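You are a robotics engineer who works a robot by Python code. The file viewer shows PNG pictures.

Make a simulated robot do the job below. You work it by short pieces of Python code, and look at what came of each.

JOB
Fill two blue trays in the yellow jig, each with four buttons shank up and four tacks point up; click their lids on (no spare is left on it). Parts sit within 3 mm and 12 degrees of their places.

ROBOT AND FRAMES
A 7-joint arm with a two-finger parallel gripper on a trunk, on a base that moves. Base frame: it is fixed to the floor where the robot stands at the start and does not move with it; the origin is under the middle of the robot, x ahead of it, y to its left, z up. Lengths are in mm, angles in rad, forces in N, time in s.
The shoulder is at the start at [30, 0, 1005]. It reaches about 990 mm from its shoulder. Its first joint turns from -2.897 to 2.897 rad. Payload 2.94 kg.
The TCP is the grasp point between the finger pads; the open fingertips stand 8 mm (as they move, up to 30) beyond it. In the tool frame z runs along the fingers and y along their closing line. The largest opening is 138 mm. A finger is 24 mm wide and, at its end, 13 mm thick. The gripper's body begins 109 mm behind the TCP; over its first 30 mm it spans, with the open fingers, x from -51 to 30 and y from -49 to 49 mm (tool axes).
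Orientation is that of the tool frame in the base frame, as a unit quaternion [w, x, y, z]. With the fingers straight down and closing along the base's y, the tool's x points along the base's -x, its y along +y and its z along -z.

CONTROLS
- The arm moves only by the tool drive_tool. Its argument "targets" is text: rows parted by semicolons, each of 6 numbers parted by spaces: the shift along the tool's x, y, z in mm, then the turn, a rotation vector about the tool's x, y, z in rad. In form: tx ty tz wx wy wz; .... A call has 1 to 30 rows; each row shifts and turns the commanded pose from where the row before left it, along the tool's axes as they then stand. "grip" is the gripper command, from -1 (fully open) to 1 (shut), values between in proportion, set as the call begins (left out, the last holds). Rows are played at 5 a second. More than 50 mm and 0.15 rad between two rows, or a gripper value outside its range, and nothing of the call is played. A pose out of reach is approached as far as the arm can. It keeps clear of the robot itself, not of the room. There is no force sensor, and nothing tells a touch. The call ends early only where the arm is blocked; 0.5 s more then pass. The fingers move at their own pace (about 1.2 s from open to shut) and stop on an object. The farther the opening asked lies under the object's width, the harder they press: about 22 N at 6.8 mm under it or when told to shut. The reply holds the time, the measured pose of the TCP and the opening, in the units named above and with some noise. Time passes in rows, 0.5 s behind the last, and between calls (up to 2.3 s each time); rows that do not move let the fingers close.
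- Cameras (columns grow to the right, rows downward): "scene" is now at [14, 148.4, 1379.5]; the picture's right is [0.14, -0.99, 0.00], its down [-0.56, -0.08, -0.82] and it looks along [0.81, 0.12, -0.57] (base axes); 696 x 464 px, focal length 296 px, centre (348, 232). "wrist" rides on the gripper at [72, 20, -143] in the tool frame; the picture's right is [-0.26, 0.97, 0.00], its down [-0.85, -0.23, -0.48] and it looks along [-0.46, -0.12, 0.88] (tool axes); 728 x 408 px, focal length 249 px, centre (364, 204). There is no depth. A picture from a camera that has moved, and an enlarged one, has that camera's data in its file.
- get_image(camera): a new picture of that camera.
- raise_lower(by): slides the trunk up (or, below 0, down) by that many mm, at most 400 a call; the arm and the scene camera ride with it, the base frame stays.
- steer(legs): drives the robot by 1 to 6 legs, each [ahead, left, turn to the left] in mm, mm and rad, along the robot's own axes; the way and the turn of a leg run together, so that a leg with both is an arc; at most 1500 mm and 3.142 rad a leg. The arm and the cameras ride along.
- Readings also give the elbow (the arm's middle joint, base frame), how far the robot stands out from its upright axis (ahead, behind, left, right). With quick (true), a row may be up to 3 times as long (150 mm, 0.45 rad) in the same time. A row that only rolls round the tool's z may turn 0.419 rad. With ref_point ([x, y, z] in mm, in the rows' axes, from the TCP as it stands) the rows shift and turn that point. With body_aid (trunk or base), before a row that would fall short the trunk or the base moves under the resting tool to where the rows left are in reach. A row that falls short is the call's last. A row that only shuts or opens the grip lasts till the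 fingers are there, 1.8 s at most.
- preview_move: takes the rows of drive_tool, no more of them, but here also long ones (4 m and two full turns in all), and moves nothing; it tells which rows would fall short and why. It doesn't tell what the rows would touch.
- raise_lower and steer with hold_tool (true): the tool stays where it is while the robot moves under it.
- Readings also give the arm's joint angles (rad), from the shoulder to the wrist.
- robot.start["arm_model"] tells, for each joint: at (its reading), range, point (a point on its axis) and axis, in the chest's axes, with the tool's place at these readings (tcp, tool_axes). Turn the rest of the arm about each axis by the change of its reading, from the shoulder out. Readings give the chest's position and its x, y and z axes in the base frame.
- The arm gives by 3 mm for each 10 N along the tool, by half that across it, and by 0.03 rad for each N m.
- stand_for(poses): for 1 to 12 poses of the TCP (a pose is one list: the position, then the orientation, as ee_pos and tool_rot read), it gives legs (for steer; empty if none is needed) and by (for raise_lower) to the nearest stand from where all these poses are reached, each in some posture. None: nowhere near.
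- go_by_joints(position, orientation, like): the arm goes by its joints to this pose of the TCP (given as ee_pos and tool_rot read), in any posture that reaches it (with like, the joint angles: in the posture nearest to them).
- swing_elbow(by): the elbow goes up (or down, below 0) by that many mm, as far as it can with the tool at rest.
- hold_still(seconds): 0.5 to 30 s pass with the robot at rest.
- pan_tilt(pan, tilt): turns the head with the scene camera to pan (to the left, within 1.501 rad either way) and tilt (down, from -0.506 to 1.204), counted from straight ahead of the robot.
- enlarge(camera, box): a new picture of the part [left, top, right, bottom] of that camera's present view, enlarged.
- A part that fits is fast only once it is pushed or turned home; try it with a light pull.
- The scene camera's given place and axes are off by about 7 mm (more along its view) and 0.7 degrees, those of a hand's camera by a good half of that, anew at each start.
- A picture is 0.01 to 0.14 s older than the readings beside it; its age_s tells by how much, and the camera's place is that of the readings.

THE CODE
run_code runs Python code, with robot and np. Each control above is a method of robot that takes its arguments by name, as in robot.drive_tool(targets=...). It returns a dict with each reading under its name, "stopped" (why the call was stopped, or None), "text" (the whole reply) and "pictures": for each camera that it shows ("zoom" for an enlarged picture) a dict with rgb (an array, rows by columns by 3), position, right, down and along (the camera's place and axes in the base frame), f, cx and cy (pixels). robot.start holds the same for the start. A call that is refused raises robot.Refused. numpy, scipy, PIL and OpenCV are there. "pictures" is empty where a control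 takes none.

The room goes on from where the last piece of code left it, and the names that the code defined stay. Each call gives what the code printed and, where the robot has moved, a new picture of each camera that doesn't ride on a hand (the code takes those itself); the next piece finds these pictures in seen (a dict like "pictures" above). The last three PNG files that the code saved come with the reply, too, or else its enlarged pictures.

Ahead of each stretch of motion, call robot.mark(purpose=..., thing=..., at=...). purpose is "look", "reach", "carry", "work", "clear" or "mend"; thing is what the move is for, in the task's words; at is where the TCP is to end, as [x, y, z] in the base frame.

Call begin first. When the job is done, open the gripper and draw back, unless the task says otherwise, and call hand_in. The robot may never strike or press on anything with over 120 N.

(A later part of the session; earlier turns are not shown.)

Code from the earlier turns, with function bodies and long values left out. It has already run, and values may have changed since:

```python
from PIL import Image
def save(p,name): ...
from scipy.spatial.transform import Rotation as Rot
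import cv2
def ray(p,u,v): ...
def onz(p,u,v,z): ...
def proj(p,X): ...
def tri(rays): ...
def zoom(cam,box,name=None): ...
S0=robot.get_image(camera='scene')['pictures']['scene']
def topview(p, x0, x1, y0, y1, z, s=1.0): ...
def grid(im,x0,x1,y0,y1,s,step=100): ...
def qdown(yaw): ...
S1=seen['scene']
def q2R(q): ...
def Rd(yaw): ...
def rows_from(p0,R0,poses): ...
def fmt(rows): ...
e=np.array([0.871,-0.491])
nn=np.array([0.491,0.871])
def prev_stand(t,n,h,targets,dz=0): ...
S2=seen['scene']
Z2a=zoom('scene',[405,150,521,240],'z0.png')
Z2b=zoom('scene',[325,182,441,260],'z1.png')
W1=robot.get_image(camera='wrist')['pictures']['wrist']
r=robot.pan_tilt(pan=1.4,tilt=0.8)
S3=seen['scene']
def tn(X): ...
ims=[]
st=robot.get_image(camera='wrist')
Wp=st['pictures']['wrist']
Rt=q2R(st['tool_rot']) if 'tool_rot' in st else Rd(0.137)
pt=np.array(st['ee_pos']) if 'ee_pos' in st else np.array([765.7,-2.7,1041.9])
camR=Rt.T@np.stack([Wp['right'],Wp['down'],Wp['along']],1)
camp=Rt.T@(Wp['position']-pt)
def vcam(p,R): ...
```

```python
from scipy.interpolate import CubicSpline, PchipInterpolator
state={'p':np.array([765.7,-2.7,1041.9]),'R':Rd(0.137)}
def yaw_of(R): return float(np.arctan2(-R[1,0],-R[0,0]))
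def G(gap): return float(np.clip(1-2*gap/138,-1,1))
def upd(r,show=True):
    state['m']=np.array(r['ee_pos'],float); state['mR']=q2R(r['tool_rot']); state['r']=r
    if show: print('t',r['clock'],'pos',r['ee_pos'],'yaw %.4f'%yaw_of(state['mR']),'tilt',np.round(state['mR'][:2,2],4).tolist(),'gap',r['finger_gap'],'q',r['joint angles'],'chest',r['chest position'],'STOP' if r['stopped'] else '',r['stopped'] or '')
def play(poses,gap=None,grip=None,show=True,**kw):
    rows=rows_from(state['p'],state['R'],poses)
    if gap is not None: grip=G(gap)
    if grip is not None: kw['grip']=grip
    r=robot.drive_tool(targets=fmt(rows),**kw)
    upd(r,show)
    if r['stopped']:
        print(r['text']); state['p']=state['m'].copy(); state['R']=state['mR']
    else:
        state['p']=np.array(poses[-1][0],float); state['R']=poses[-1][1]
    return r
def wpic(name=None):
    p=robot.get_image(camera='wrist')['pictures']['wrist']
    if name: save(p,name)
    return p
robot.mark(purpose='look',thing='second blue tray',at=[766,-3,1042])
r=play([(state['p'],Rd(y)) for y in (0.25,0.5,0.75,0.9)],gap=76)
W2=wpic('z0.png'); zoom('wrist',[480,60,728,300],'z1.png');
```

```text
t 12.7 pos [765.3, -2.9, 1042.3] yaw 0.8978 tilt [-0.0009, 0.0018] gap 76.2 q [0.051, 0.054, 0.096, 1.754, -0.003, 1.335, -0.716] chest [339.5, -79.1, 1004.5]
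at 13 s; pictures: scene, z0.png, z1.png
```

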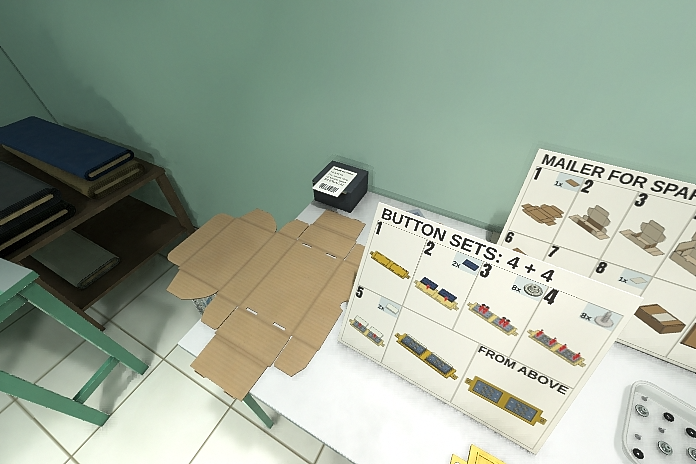

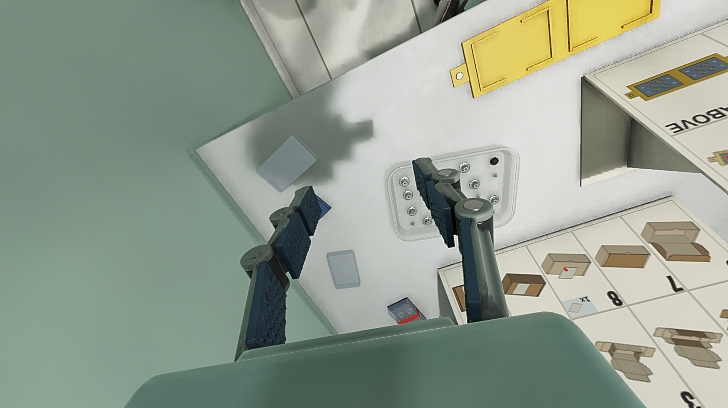

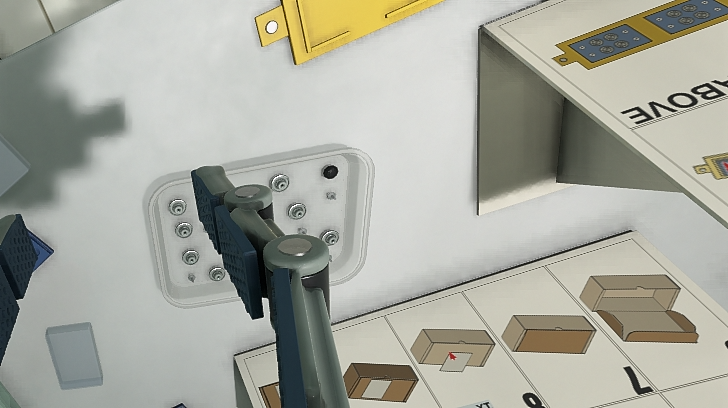

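```python
def crop(p,box,s,name=None,gamma=1.0):
    a=np.asarray(p['rgb']).astype(np.float32)[box[1]:box[3],box[0]:box[2]]
    a=255*(a/255)**gamma
    a=np.clip(cv2.resize(a,None,fx=s,fy=s,interpolation=cv2.INTER_CUBIC),0,255).astype(np.uint8)
    if name: Image.fromarray(a).save(name)
    return a
crop(Z2a,[290,140,480,320],5,'z0.png',0.6)
zoom('wrist',[608,140,728,220],'z1.png')
crop(S1,[480,0,696,330],3,'z2.png');
```

```text
at 13 s; pictures: z0.png, z1.png, z2.png
```

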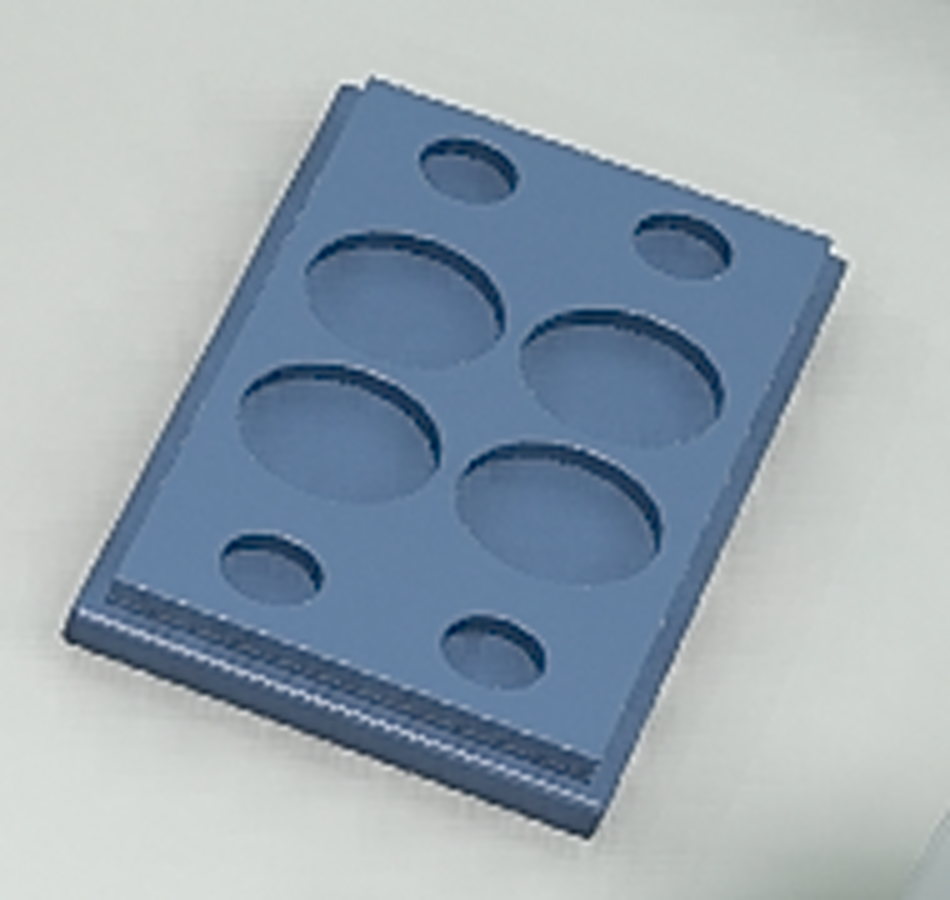

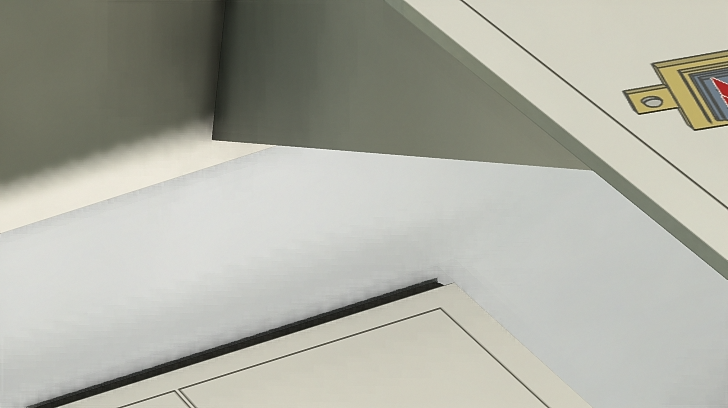

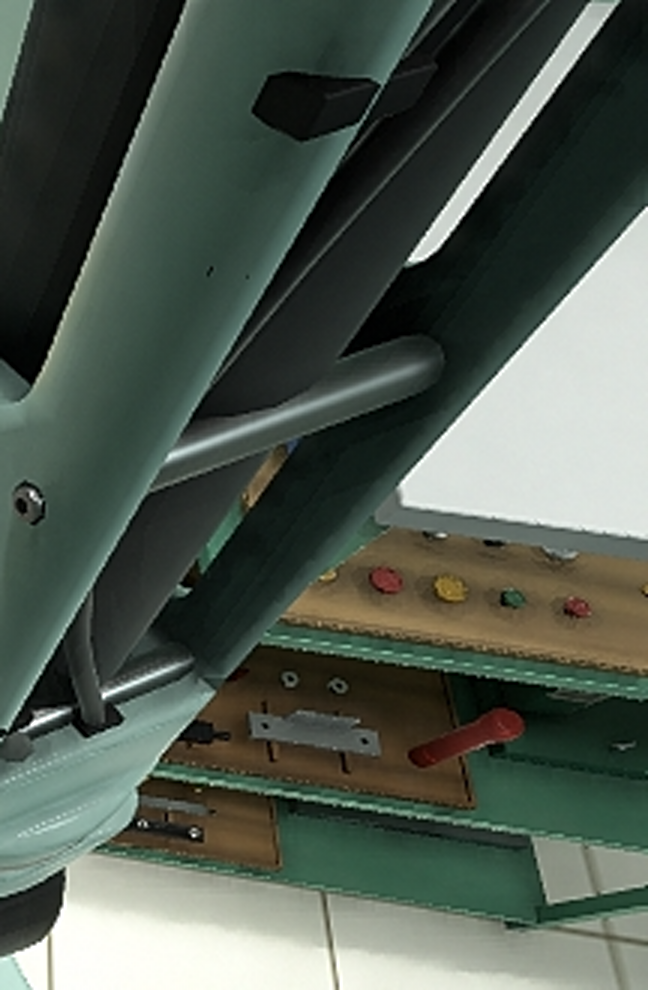

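```python
ims=[]
for p in (S0,W2):
    ims.append(grid(topview(p,200,900,100,900,803,1.0),200,900,100,900,1.0,100))
Image.fromarray(np.hstack(ims)).save('top.png')
zoom('scene',[0,110,240,440],'z0.png')
zoom('scene',[370,180,486,257],'z1.png');
print(onz(S3,0,262,800),onz(S3,35,275,800),onz(S3,103,425,0),onz(S3,143,372,0))
```

```text
[-577.53  602.04  800.  ] [-466.36  560.08  800.  ] [-707.48  426.72    0.  ] [-639.7   623.35    0.  ]
at 13 s; pictures: top.png, z0.png, z1.png
```

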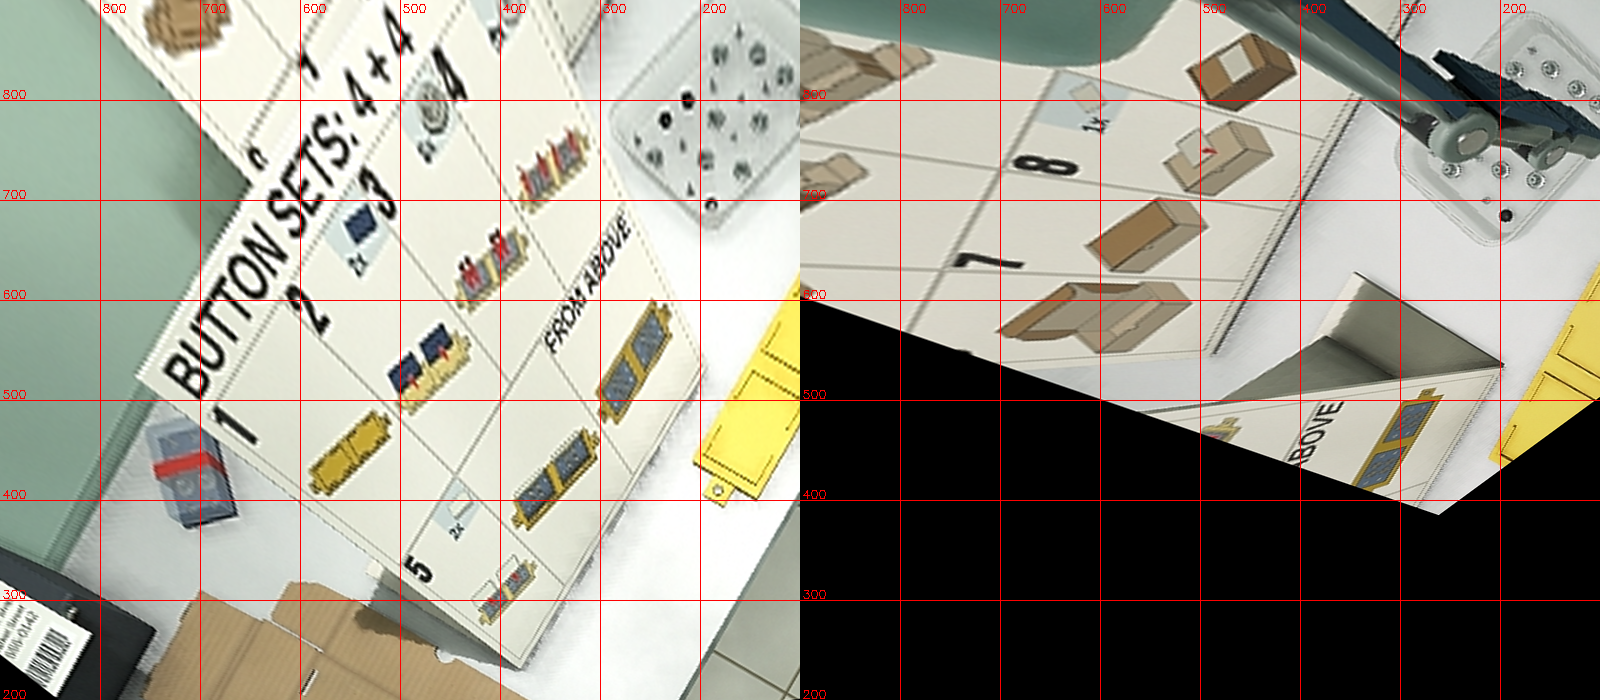

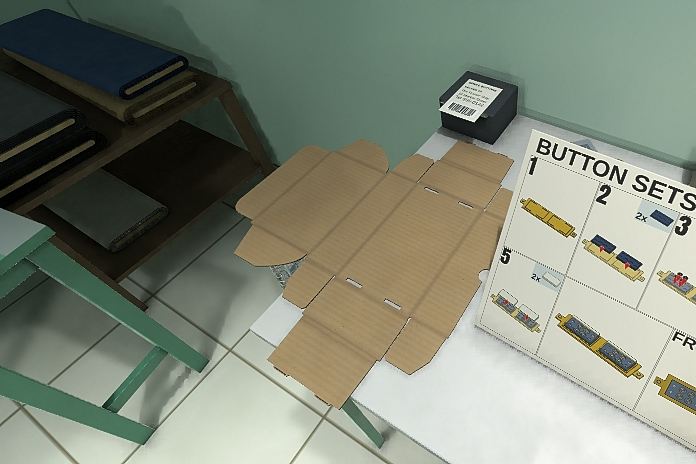

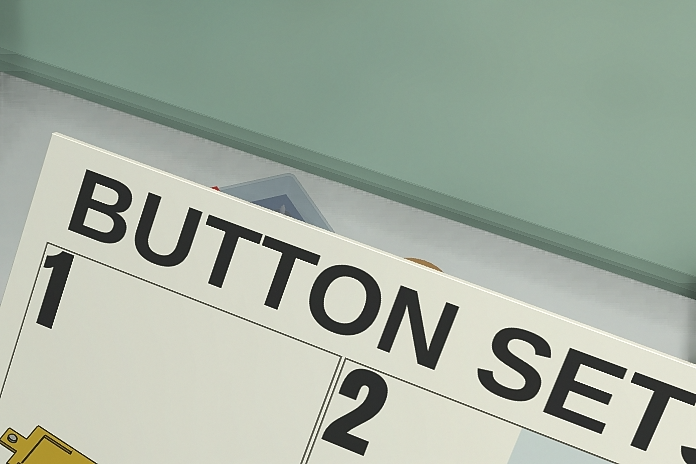

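```python
def prof(n):
    u=np.arange(1,n+1)/n
    return 0.5*(3*u**2-2*u**3)+0.5*u if n>2 else u
def path(wps,vmax=42,wmax=0.135,nmin=2,p0=None,R0=None):
    """smooth path through waypoints [(pos,R)], eased; returns per-row poses"""
    P=[state['p'] if p0 is None else np.array(p0,float)]+[np.array(w[0],float) for w in wps]
    Rs=[state['R'] if R0 is None else R0]+[w[1] for w in wps]
    rv=[np.zeros(3)]
    for R in Rs[1:]:
        rv.append(Rot.from_matrix(R@Rs[0].T).as_rotvec())
    X=np.c_[np.array(P),np.array(rv)]
    def cost(D):
        tilt=np.linalg.norm(D[:,3:5],axis=1)
        return np.maximum(np.linalg.norm(D[:,:3],axis=1)/vmax,np.linalg.norm(D[:,3:],axis=1)/wmax)
    d=np.maximum(cost(np.diff(X,axis=0)),1e-4)
    s=np.r_[0,np.cumsum(d**0.8)]
    f=PchipInterpolator(s,X,axis=0)
    ss=np.linspace(0,s[-1],600); Y=f(ss); L=np.r_[0,np.cumsum(np.maximum(cost(np.diff(Y,axis=0)),1e-9))]
    n=max(nmin,int(np.ceil(L[-1])))
    while True:
        u=prof(n); Z=f(np.interp(u*L[-1],L,ss)); Z[-1]=X[-1]
        D=np.diff(np.vstack([X[0],Z]),axis=0)
        if (np.linalg.norm(D[:,:3],axis=1).max()<min(49,vmax*1.17)) and (np.linalg.norm(D[:,3:],axis=1).max()<0.148): break
        n+=1
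    return [(z[:3],Rot.from_rotvec(z[3:]).as_matrix()@Rs[0]) for z in Z]
def preview(poses): 
    t=robot.preview_move(targets=fmt(rows_from(state['p'],state['R'],poses)))['text']; print(len(poses),'rows:',t); return t
ps=path([([750,130,1095],Rd(0.95)),([720,300,1105],Rd(1.0))])
preview(ps)
c=vcam([720,300,1105],Rd(1.0)); print([proj(c,[x,y,800]).round() for x,y in [(400,520),(450,650),(550,620),(500,480)]],tn(c['position']))
```

```text
9 rows: every row is in reach
[array([608.,  58.]), array([611., 139.]), array([550., 167.]), array([536.,  92.])] [ 456.36  543.83 1247.1 ]
at 13 s; pictures: scene
```

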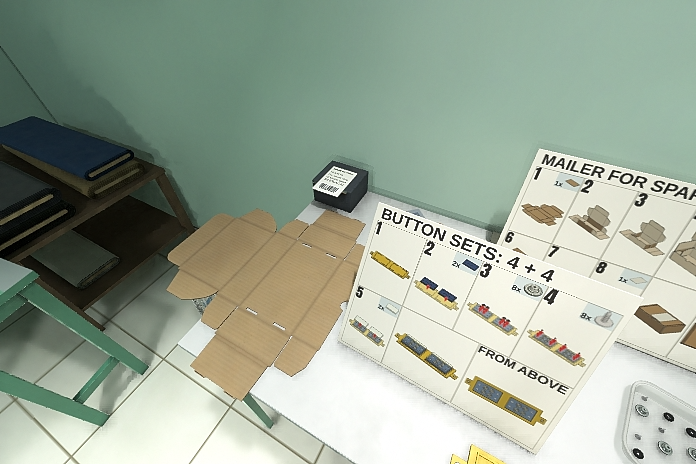

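```python
ps=path([([755,140,1095],Rd(0.95)),([735,335,1105],Rd(1.0))])
preview(ps)
robot.mark(purpose='look',thing='second blue tray',at=[735,335,1105])
r=play(ps)
W3=wpic('z0.png'); zoom('wrist',[460,0,728,220],'z1.png');
```

```text
9 rows: every row is in reach
t 15.0 pos [734.4, 334.9, 1104.7] yaw 1.0016 tilt [-0.0016, -0.0054] gap 76.2 q [-0.52, 0.529, 0.354, 0.942, -0.18, 1.702, -0.056] chest [339.5, -79.2, 1004.5]
at 15 s; pictures: scene, z0.png, z1.png
```

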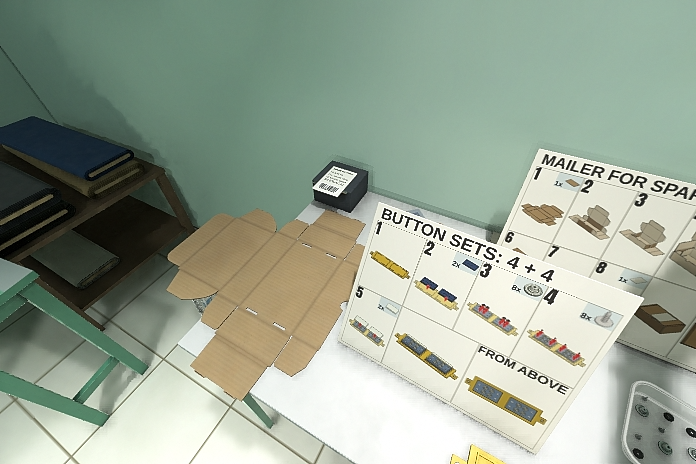

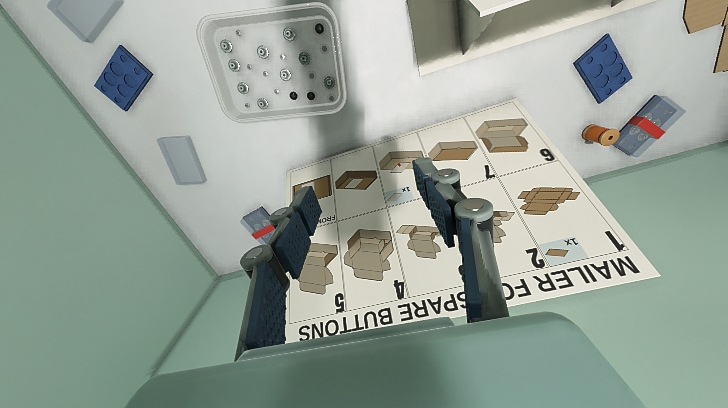

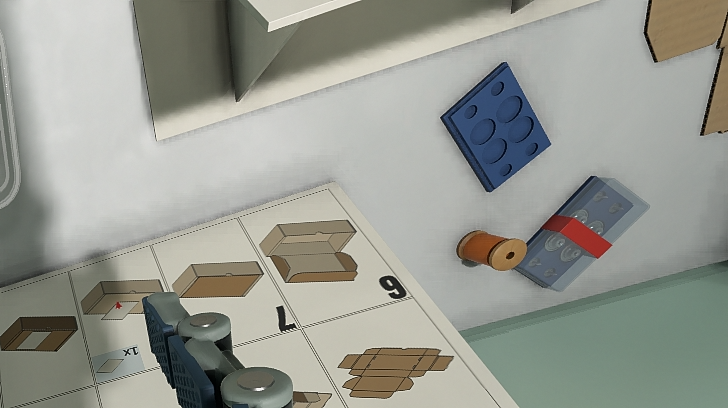

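```python
import time
def big(cam,k=4,box=None):
    W,H=(728,408) if cam=='wrist' else (696,464)
    tw,th=W//k,H//k
    assert tw*k==W and th*k==H
    out=np.zeros((H*k,W*k,3),np.uint8); base=None
    for j in range(k):
        for i in range(k):
            b=[i*tw,j*th,(i+1)*tw,(j+1)*th]
            if box is not None and (b[2]<=box[0] or b[0]>=box[2] or b[3]<=box[1] or b[1]>=box[3]): continue
            p=robot.enlarge(camera=cam,box=b)['pictures']['zoom']
            out[j*H:(j+1)*H,i*W:(i+1)*W]=p['rgb']
            if base is None:
                base=dict(p); base['cx']=p['cx']+i*W; base['cy']=p['cy']+j*H
    base['rgb']=out; base['tp']=state['m'].copy(); base['tR']=state['mR'].copy()
    return base
t0=time.time(); B3=big('wrist'); print(time.time()-t0,{k:v for k,v in B3.items() if k!='rgb'})
crop(B3,[100,0,1500,800],1,'z0.png'); crop(B3,[1550,0,2912,800],1,'z1.png')
B3s=big('scene'); crop(B3s,[1200,500,2784,1856],0.8,'z2.png');
```

```text
13.667429208755493 {'position': array([ 677.7,  284.7, 1247.2]), 'right': array([-0.67,  0.74, -0.  ]), 'down': array([0.65, 0.59, 0.47]), 'along': array([ 0.35,  0.31, -0.88]), 'f': 995.6, 'cx': 1456.0, 'cy': 816.0, 'age_s': 0.037, 'tp': array([ 734.4,  334.9, 1104.7]), 'tR': array([[-0.54, -0.84, -0.  ],
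       [-0.84,  0.54, -0.01],
       [ 0.01, -0.  , -1.  ]])}
at 15 s; pictures: z0.png, z1.png, z2.png
```

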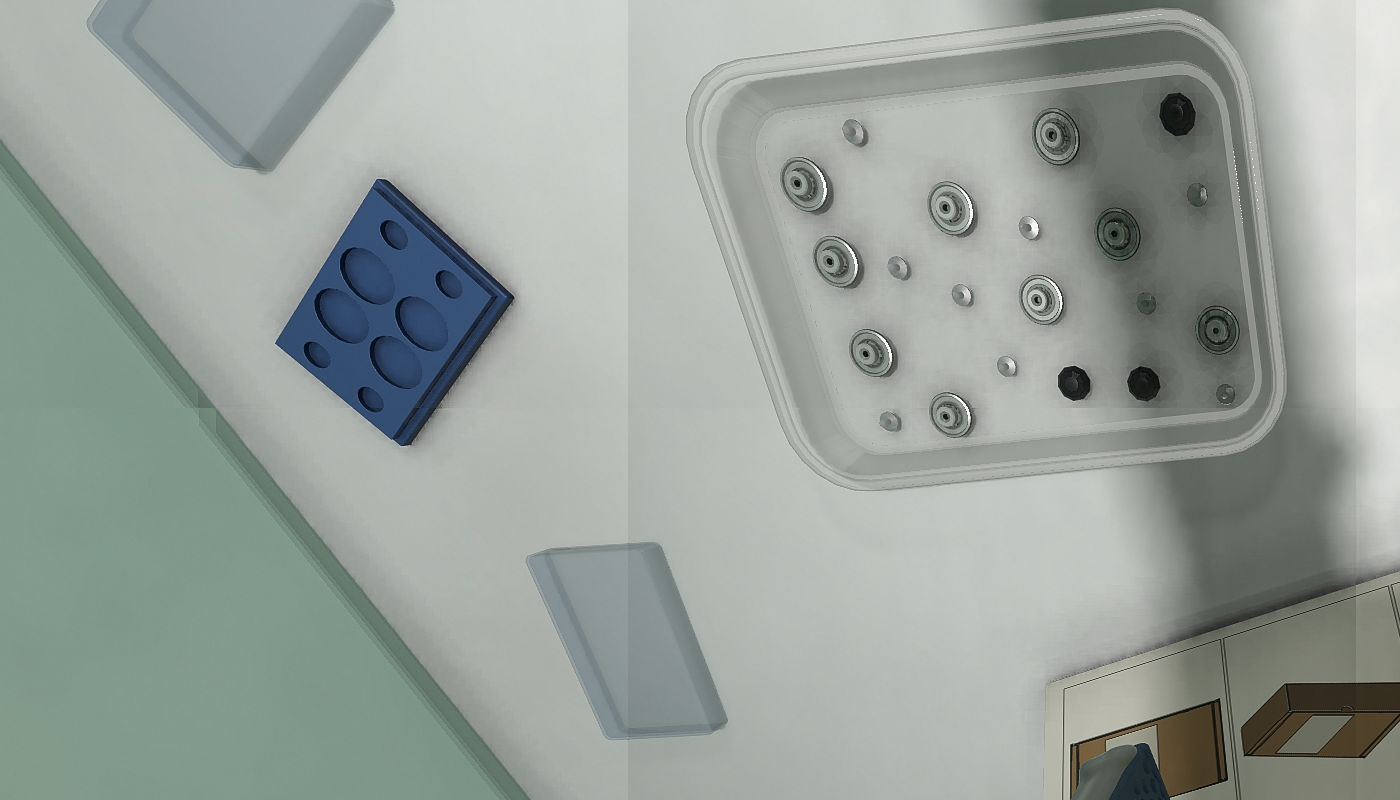

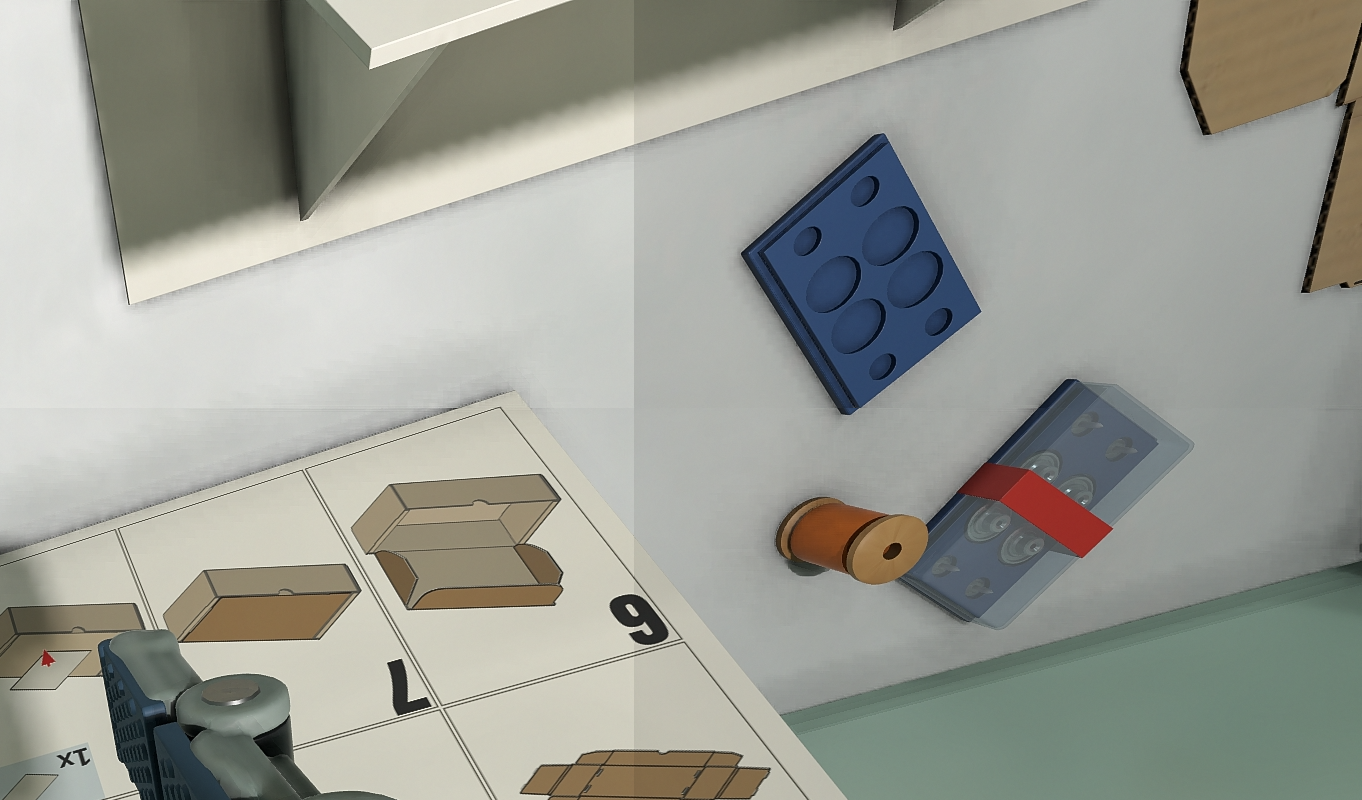

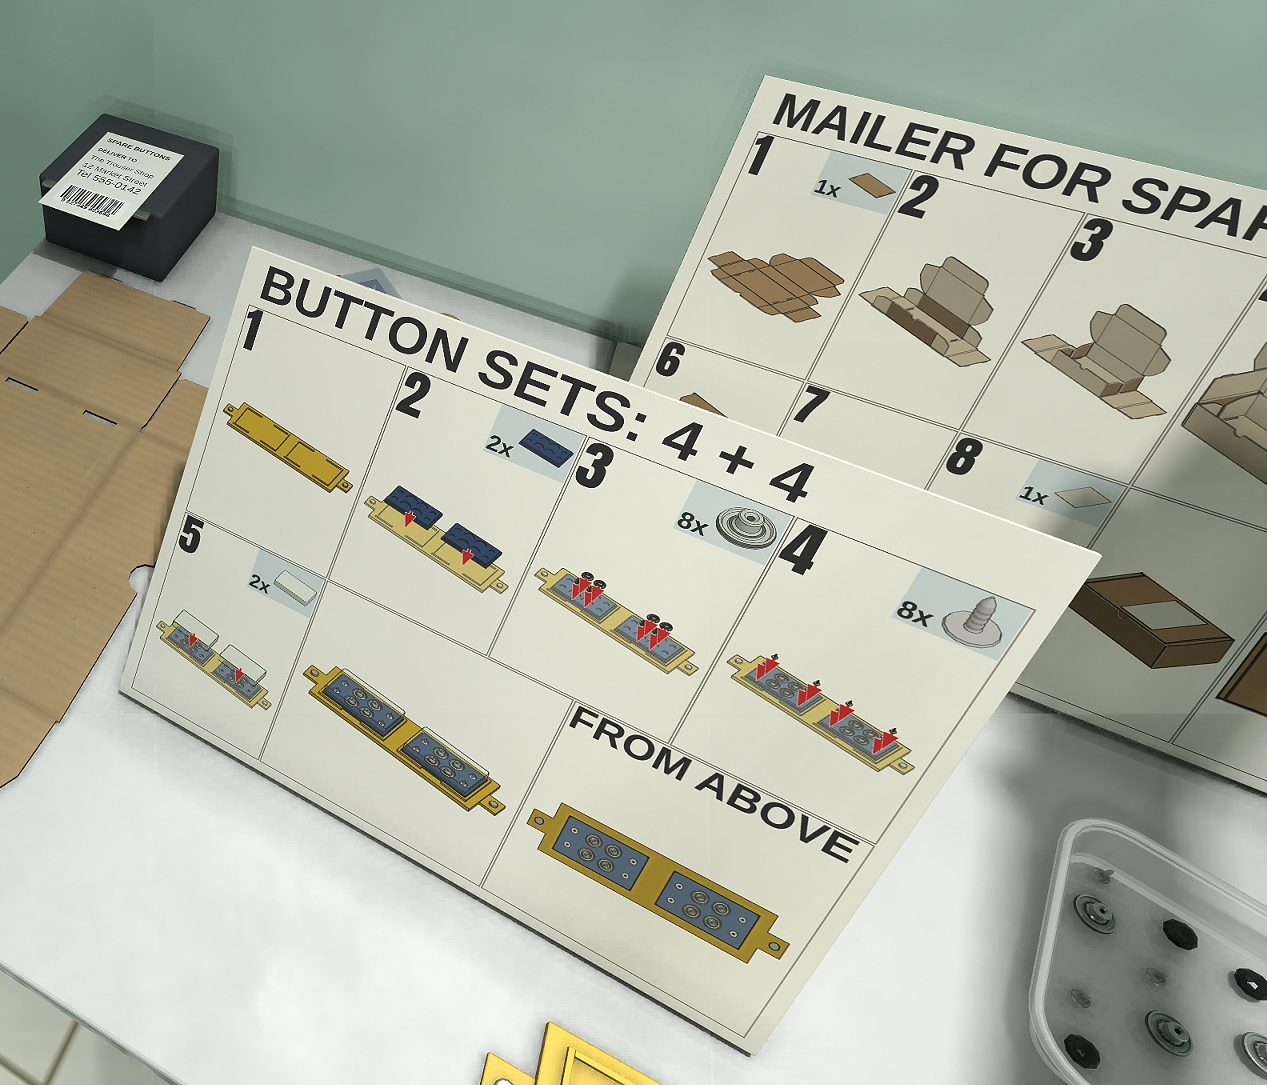

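```python
from scipy.optimize import least_squares
def gray(p): return np.asarray(p['rgb']).astype(np.float32).mean(2)
def darkc(p,u,v,r):
    g=gray(p); 
    for _ in range(3):
        iu,iv=int(round(u)),int(round(v)); R_=int(np.ceil(r))
        a=g[iv-R_:iv+R_+1,iu-R_:iu+R_+1]; yy,xx=np.mgrid[iv-R_:iv+R_+1,iu-R_:iu+R_+1]
        m=(xx-u)**2+(yy-v)**2<=r*r
        th=a[m].min()+0.6*(np.percentile(a[m],70)-a[m].min())
        w=np.clip(th-a,0,None)*m
        u,v=(w*xx).sum()/w.sum(),(w*yy).sum()/w.sum()
    return u+0.5,v+0.5
obs=[]  # (name, pic, kind, u, v, sigma_px)
Zb=[(135,259),(254,295),(333,343),(310,232),(412,268),(368,131),(453,152),(503,205),(546,248)]
Bb=[(1216,330),(1115,233),(1052,135),(1038,300),(945,207),(945,415),(866,354),(829,261),(797,183)]
for i in range(9):
    a=darkc(Z2b,*Zb[i],4.5); b=darkc(B3,Bb[i][0]+100,Bb[i][1],5)
    obs+= [(f'b{i+1}',Z2b,'s',*a,1.0),(f'b{i+1}',B3,'w',*b,0.7)]
    X,res=tri([ray(Z2b,*a),ray(B3,*b)]); print(i+1,np.round(a,1),np.round(b,1),X,np.round(res,2),proj(W1,X),proj(W2,X),proj(B3s,X))
crop(W1,[410,10,590,190],6,'z0.png'); crop(W2,[380,130,540,250],7,'z1.png'); crop(B3s,[2450,1480,2784,1856],3,'z2.png');
```

```text
1 [135.5 256.3] [1315.6  330.8] [731.02 249.62 812.51] [4.98 4.98] [549.51  76.33] [496.2  202.45] [2556.99 1618.35]
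2 [253.7 294.7] [1214.2  233.9] [731.36 199.91 810.17] [5.48 5.48] [510.09  81.87] [475.47 186.14] [2646.32 1765.  ]
3 [332.6 342.7] [1151.1  134.8] [721.42 163.94 808.59] [5.62 5.62] [483.09  77.48] [464.46 168.91] [2692.51 1886.19]
4 [309.5 230.8] [1136.5  300.2] [770.3  190.18 810.49] [5.8 5.8] [499.12 113.04] [454.03 200.1 ] [2766.59 1791.68]
5 [411.8 268.1] [1045.2  207.8] [767.92 146.51 808.67] [6.23 6.23] [467.57 115.22] [436.   184.62] [2859.27 1943.42]
6 [367.5 129. ] [1045.5  416.7] [831.68 185.7  811.45] [6.52 6.52] [491.32 155.22] [427.18 223.78] [2936.6  1799.14]
7 [452.9 151.8] [965.6 354.1] [833.66 148.82 809.57] [6.88 6.88] [466.41 159.03] [410.6  213.45] [3034.22 1926.67]
8 [502.8 204. ] [929.6 261.7] [814.22 121.87 808.18] [6.87 6.87] [449.03 148.77] [406.07 196.89] [3053.96 2032.31]
9 [545.6 246.8] [897.3 183.5] [799.31  99.93 807.  ] [6.86 6.86] [434.45 140.75] [401.78 182.98] [3073.89 2125.46]
at 15 s; pictures: z0.png, z1.png, z2.png
```

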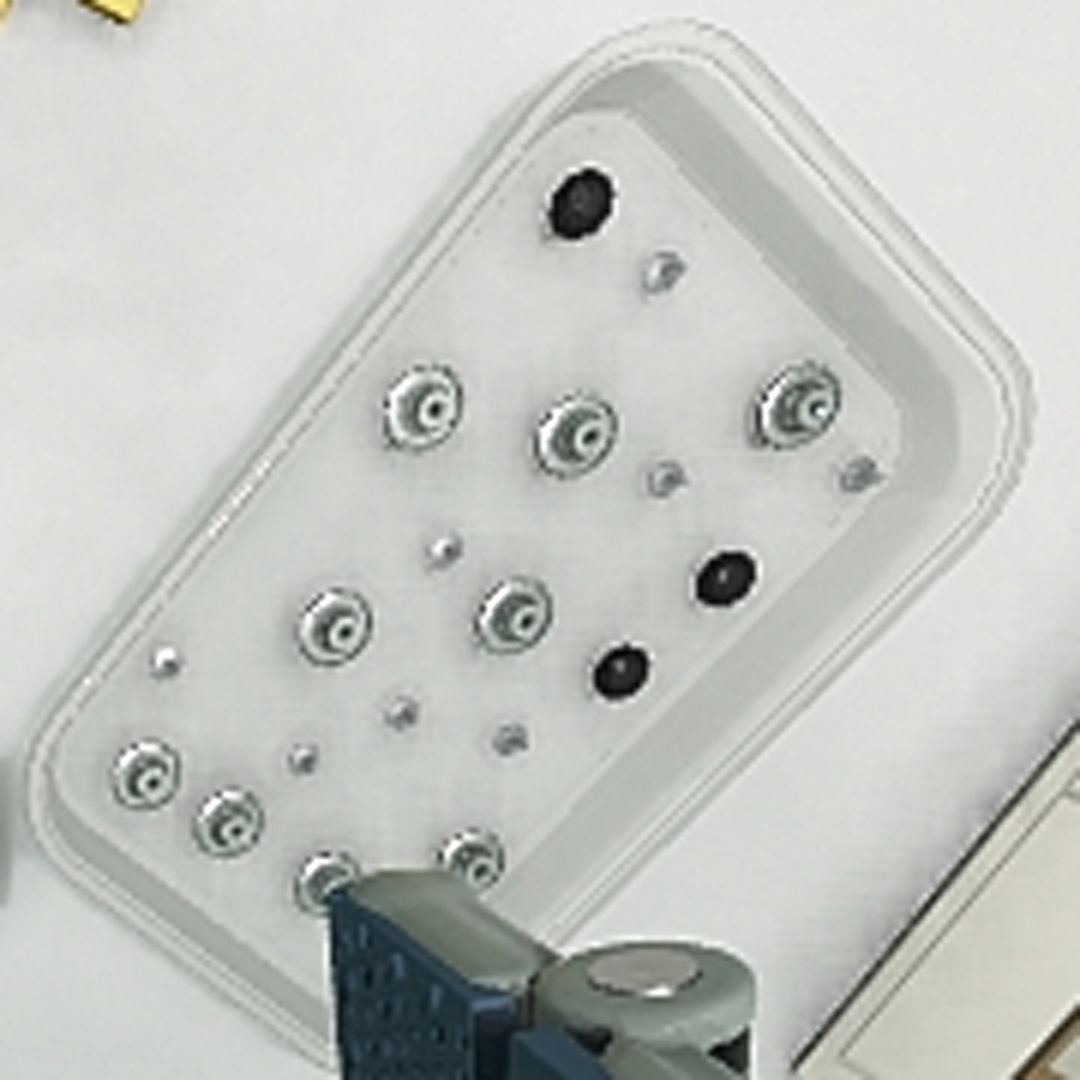

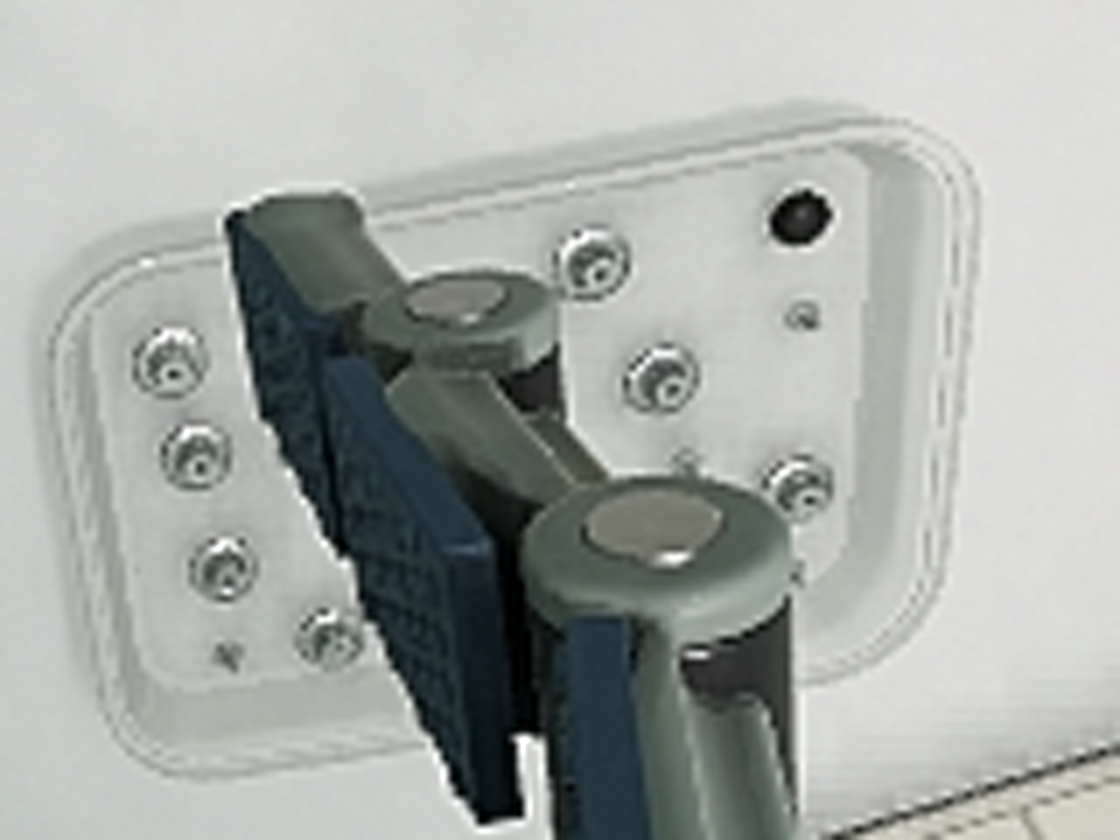

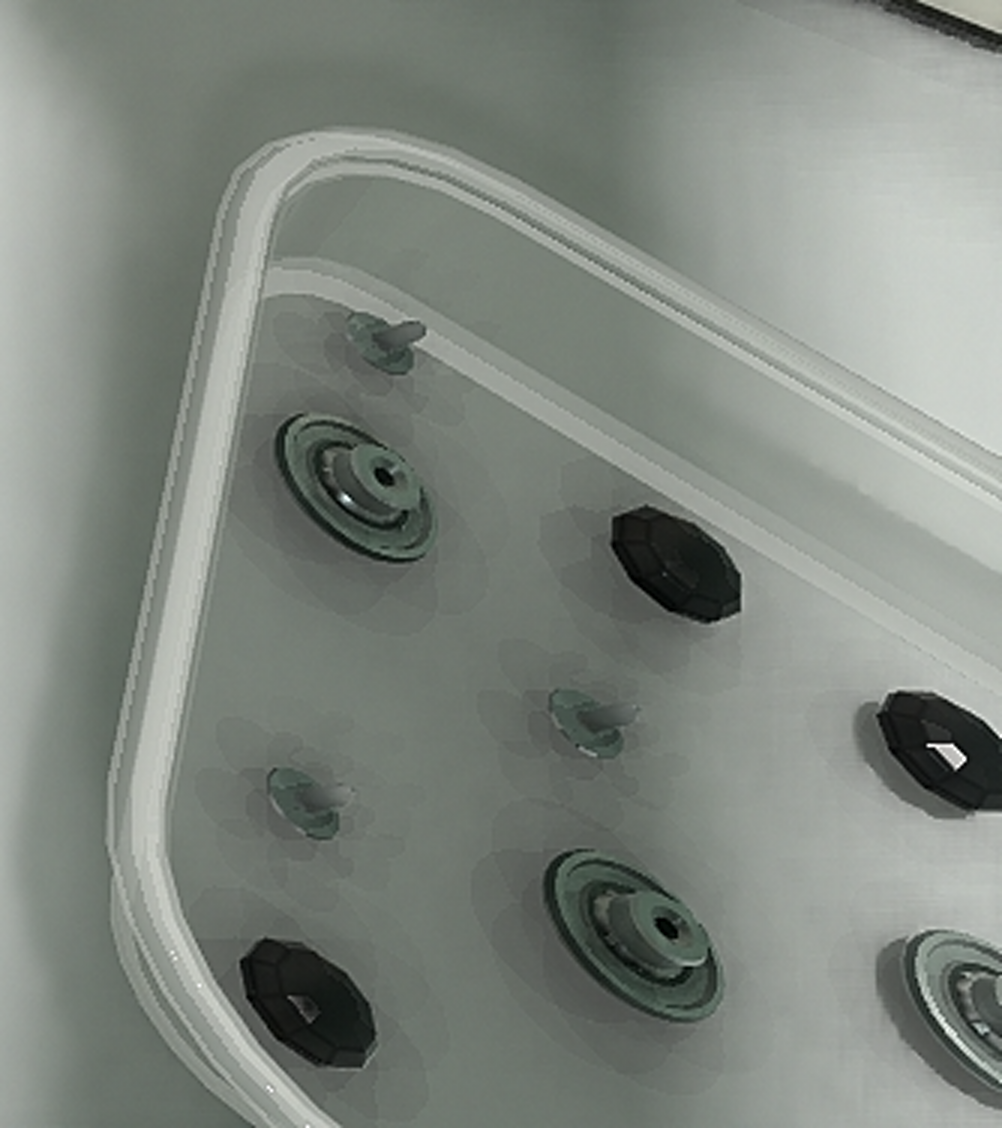

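```python
for k,uv in dict(b3=(434,409),b2=(589,437),b1=(815,408),b4=(526,621),b5=(343,631),b9=(153,781),b8=(237,831),b6=(481,869)).items(): obs.append((k,W1,'w',410+(uv[0]+.5)/6,10+(uv[1]+.5)/6,0.35))
for k,uv in dict(b3=(600,271),b2=(669,387),b1=(810,493),b9=(173,372),b8=(199,466),b7=(227,577),b6=(334,648)).items(): obs.append((k,W2,'w',380+(uv[0]+.5)/7,130+(uv[1]+.5)/7,0.35))
for k,uv in dict(b1=(385,476),b2=(667,929)).items(): obs.append((k,B3s,'s',2450+uv[0]/3,1480+uv[1]/3,0.8))
for k,a,b in [('p1',(272,569),(449,284)),('p2',(493,652),(394,235)),('p3',(468,171),(371,399)),('p4',(683,247),(317,355))]:
    obs.append((k,Z2a,'s',290+a[0]/5,140+a[1]/5,1)); obs.append((k,B3,'w',b[0]+100.5,b[1]+.5,1))
obs+=[('c1TR',B3s,'s',1200+1102/.8,500+556/.8,2),('c1TR',B3,'w',1921,50,3),('c1TR',S2,'s',274.5,174,1),
      ('c1BR',B3s,'s',1200+752/.8,500+1054/.8,3),('c1BR',S2,'s',333,312,1),('c1BR',W2,'w',582,75,1),
      ('c2TL',B3s,'s',1200+765/.8,500+75/.8,2),('c2TL',W3,'w',661,277,1),('c2TL',S2,'s',125,116,1),
      ('c2BR',B3,'w',1146,682,2),('c2BR',S2,'s',359,178,1),('c2BR',W2,'w',438,269,1),
      ('s2',W2,'w',459.5,75.5,0.5),('s2',W1,'w',400.5,11,0.5),('s2',S2,'s',416,291,0.7)]
def corr(p,d):
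    M=np.stack([p['right'],p['down'],p['along']],1); U,_,Vt=np.linalg.svd(M); M=U@Vt
    M2=M@Rot.from_rotvec(d[3:6]).as_matrix()
    q=dict(p); q.update(position=p['position']+M@d[:3],right=M2[:,0],down=M2[:,1],along=M2[:,2]); return q
def bundle(obs,d0=None,jit=(0.3,0.001),extra=None,show=True):
    names=sorted({o[0] for o in obs}); names=[n for n in names if sum(o[0]==n for o in obs)>1]
    obs=[o for o in obs if o[0] in names]
    key=lambda p:tuple(np.round(np.r_[p['position'],p['along']],4))
    views=sorted({key(o[1]) for o in obs}); vi={k:i for i,k in enumerate(views)}
    X0=[tri([ray(o[1],o[3],o[4]) for o in obs if o[0]==n])[0] for n in names]
    nv=len(views)
    x0=np.r_[np.zeros(12),np.zeros(6*nv),np.ravel(X0)]
    ni={n:i for i,n in enumerate(names)}; ov=[vi[key(o[1])] for o in obs]
    def res(x):
        X=x[12+6*nv:].reshape(-1,3); J=x[12:12+6*nv].reshape(-1,6); out=[]; cache={}
        for o,v in zip(obs,ov):
            if id(o[1]) not in cache: cache[id(o[1])]=corr(o[1],(x[:6] if o[2]=='w' else x[6:12])+J[v])
            out.append((proj(cache[id(o[1])],X[ni[o[0]]])-[o[3],o[4]])/o[5])
        pr=[x[:3]/3.5,x[3:6]/0.007,x[6:9]/7,x[9:12]/0.012,(J[:,:3]/jit[0]).ravel(),(J[:,3:]/jit[1]).ravel()]
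        bz=[X[ni[n],2] for n in names if n[0]=='b']
        if len(bz)>1: pr.append((np.array(bz)-np.mean(bz))/0.15)
        if extra: pr.append(extra({n:X[ni[n]] for n in names}))
        return np.concatenate(out+pr)
    s=least_squares(res,x0,x_scale='jac',loss='soft_l1',f_scale=2)
    C=np.linalg.inv(s.jac.T@s.jac); sd=np.sqrt(np.diag(C))
    X=s.x[12+6*nv:].reshape(-1,3)
    if show:
        print('wrist',s.x[:3],np.round(s.x[3:6],4).tolist(),'sd',sd[:3],np.round(sd[3:6],4).tolist()); print('scene',s.x[6:9],np.round(s.x[9:12],4).tolist())
        r=s.fun[:2*len(obs)].reshape(-1,2); print('rms',np.sqrt((r**2).mean()),[(o[0],o[2],np.round(q,1).tolist()) for o,q in zip(obs,r) if np.abs(q).max()>2.5])
        for i,n in enumerate(names): print(n,X[i],sd[12+6*nv+3*i:12+6*nv+3*i+3])
    return s.x[:6],s.x[6:12],{n:X[i] for i,n in enumerate(names)}
dW,dS,PT=bundle(obs)
```

```text
wrist [-2.12 -2.46 -3.18] [0.0009, 0.0003, -0.0026] sd [1.13 2.25 3.25] [0.0035, 0.002, 0.0021]
scene [-0.31  0.71 11.91] [-0.0083, -0.0068, -0.0047]
rms 0.4649710814988123 []
b1 [728.25 248.62 806.22] [1.1  1.04 3.75]
b2 [728.11 198.84 806.17] [1.07 1.01 3.75]
b3 [717.87 163.13 806.22] [1.04 0.98 3.75]
b4 [767.18 189.46 806.22] [1.14 1.06 3.75]
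b5 [764.23 146.14 806.21] [1.11 1.04 3.75]
b6 [828.94 185.41 806.22] [1.25 1.15 3.75]
b7 [830.03 148.86 806.21] [1.24 1.15 3.75]
b8 [810.23 122.18 806.22] [1.19 1.11 3.75]
b9 [794.94 100.6  806.22] [1.15 1.08 3.75]
c1BR [528.09 195.94 796.19] [1.17 1.12 4.12]
c1TR [ 600.62  313.9  1044.07] [1.15 1.1  3.67]
c2BR [901.15 282.31 800.85] [2.21 1.6  4.75]
c2TL [ 612.52  620.74 1062.4 ] [1.74 2.52 3.8 ]
p1 [919.55  13.09 803.51] [1.61 1.44 3.98]
p2 [916.6   -8.7  803.46] [1.6  1.45 3.97]
p3 [984.99   3.75 803.46] [1.88 1.59 4.05]
p4 [982.47 -18.29 803.08] [1.87 1.61 4.05]
s2 [629.48  57.96 798.9 ] [1.01 1.03 4.46]
at 15 s; pictures: none, as the robot has not moved
```

```python
B3c=corr(B3,dW); B3sc=corr(B3s,dS)
pk=np.array([onz(B3c,u+1550.5,v+.5,803.4) for u,v in [(865,191),(807,241),(938,322),(882,366)]]); print(pk)
c2=pk.mean(0); ax=(pk[2]+pk[3]-pk[0]-pk[1]); print(c2,tn(c2),np.arctan2(ax[1],ax[0]),np.linalg.norm(ax)/2)
print('big',np.array([onz(B3c,u+1550.5,v+.5,803.4) for u,v in [(890,236),(833,284),(915,279),(858,326)]]))
print('corners',np.array([onz(B3c,u+1550.5,v+.5,z) for u,v,z in [(741,253,795.5),(877,133,795.5),(843,414,795.5),(981,311,803.4)]]))
for n,(u,v,z) in dict(base1=(129,303,796),base2=(1085,0,796),gus1=(302,219,797),gus2=(895,29,797),spool=(808,535,797),spooltop=(892,550,835),set1=(1070,380,796),set2=(900,578,796),c2BL=(515,391,800),wall=(785,712,796),cardb=(1207,134,797)).items():
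    X=onz(B3c,u+1550,v,z); print(n,X,tn(X))
d=PT['c1TR']-PT['c1BR']
TL=onz(B3sc,1200+252/.8,500+246/.8,1044); BL=onz(B3sc,1200+119/.8,500+692/.8,797)
print('c1',PT['c1TR'],TL,PT['c1BR'],BL,[tn(x) for x in (PT['c1TR'],TL,PT['c1BR'],BL)],tn(PT['c2TL']),tn(PT['c2BR']))
im=topview(B3c,200,800,150,800,800,1.5); Image.fromarray(grid(im,200,800,150,800,1.5,50)).save('top.png')
```

```text
[[411.58 527.94 803.4 ]
 [433.73 527.91 803.4 ]
 [411.53 594.22 803.4 ]
 [433.41 593.97 803.4 ]]
[422.56 561.01 803.4 ] [ 92.6  696.12 803.4 ] 1.5736251958759047 66.17023823536321
big [[411.58 549.89 803.4 ]
 [433.57 549.92 803.4 ]
 [411.29 571.95 803.4 ]
 [433.51 572.07 803.4 ]]
corners [[448.73 517.08 795.5 ]
 [395.76 516.99 795.5 ]
 [448.14 606.14 795.5 ]
 [398.49 602.78 803.4 ]]
base1 [622.74 350.75 796.  ] [370.19 611.27 796.  ]
base2 [329.44 531.47 796.  ] [ 25.99 624.66 796.  ]
gus1 [558.25 378.67 797.  ] [300.31 603.93 797.  ]
gus2 [378.93 489.26 797.  ] [ 89.82 612.2  797.  ]
spool [481.7  643.42 797.  ] [103.64 796.93 797.  ]
spooltop [477.76 644.34 835.  ] [ 99.76 795.8  835.  ]
set1 [379.46 661.92 796.  ] [  5.51 762.85 796.  ]
set2 [462.03 694.15 796.  ] [ 61.6  831.46 796.  ]
c2BL [537.55 493.16 800.  ] [226.06 693.48 800.  ]
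wall [527.38 719.69 796.  ] [105.98 885.79 796.  ]
cardb [314.26 607.61 797.  ] [-24.61 683.53 797.  ]
c1 [ 600.62  313.9  1044.07] [ 303.23  497.56 1044.  ] [528.09 195.94 796.19] [229.91 378.66 797.  ] [array([ 369.01,  568.31, 1044.07]), array([  19.82,  582.26, 1044.  ]), array([363.76, 429.96, 796.19]), array([ 14.33, 442.7 , 797.  ])] [ 228.72  841.41 1062.4 ] [646.29 688.36 800.85]
at 15 s; pictures: top.png
```

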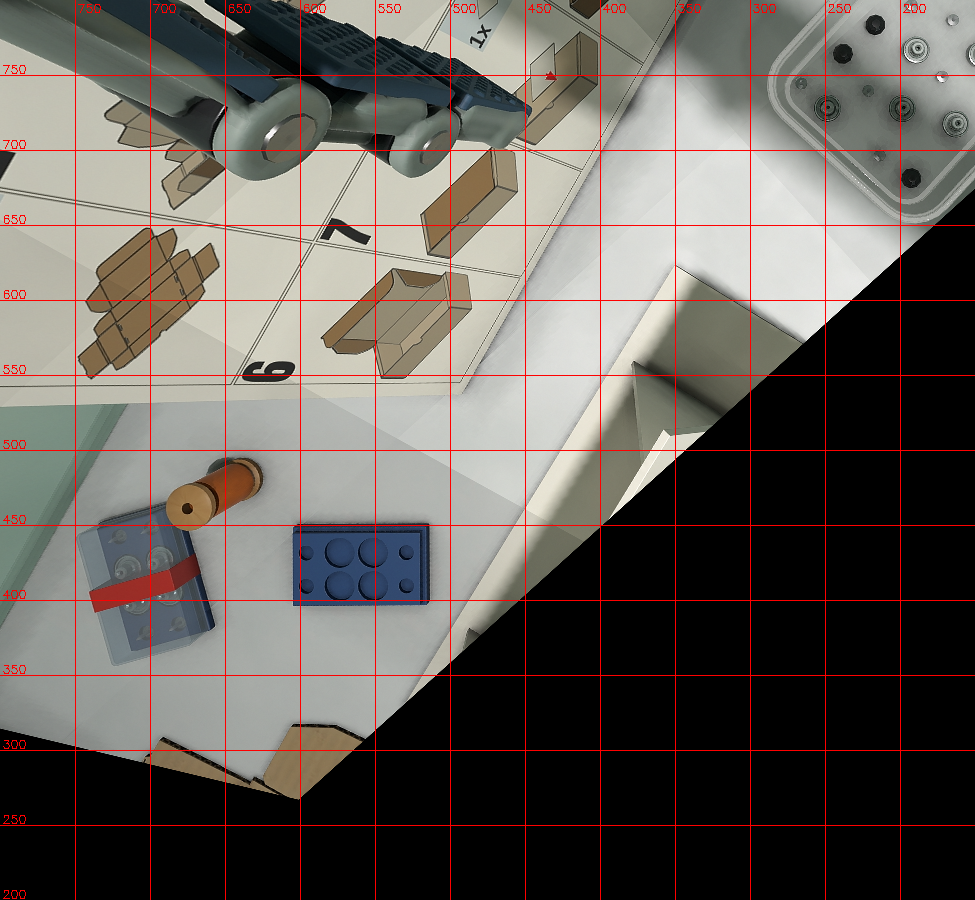

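```python
def drawlines(p,box,s,segs,name=None,gamma=1.0,col=(255,0,0)):
    a=crop(p,box,s,None,gamma).copy()
    for sg in segs:
        c=col
        if isinstance(sg,tuple): sg,c=sg
        uv=np.array([(proj(p,X)-box[:2])*s-0.5 for X in sg])
        cv2.polylines(a,[np.round(uv*16).astype(np.int32)],False,c,1,cv2.LINE_AA,4)
    if name: Image.fromarray(a).save(name)
    return a
def boxsegs(lo,hi,p=np.zeros(3),R=np.eye(3)):
    out=[]
    import itertools
    C=list(itertools.product(*zip(lo,hi)))
    for i in range(8):
        for j in range(i):
            if sum(a!=b for a,b in zip(C[i],C[j]))==1: out.append([p+R@np.array(C[i],float),p+R@np.array(C[j],float)])
    return out
ims=[]
for p,tp,R,box in [(corr(S0,dS),np.array([432.9,16.1,1041.8]),Rd(0),[390,40,580,290]),(corr(S2,dS),np.array([765.7,-2.7,1041.9]),Rd(0.137),[430,0,620,250])]:
    sg=boxsegs([-51,-49,-139],[30,49,-109],tp,R)+[(s,(255,255,0)) for s in boxsegs([50,-5,-185],[100,45,-135],tp,R)]
    sg.append(([tp+R@np.array([0,0,z]) for z in (0,-272)],(0,255,0)))
    ims.append(drawlines(p,box,4,sg))
Image.fromarray(np.hstack(ims)).save('z0.png')
```

```text
at 15 s; pictures: z0.png
```

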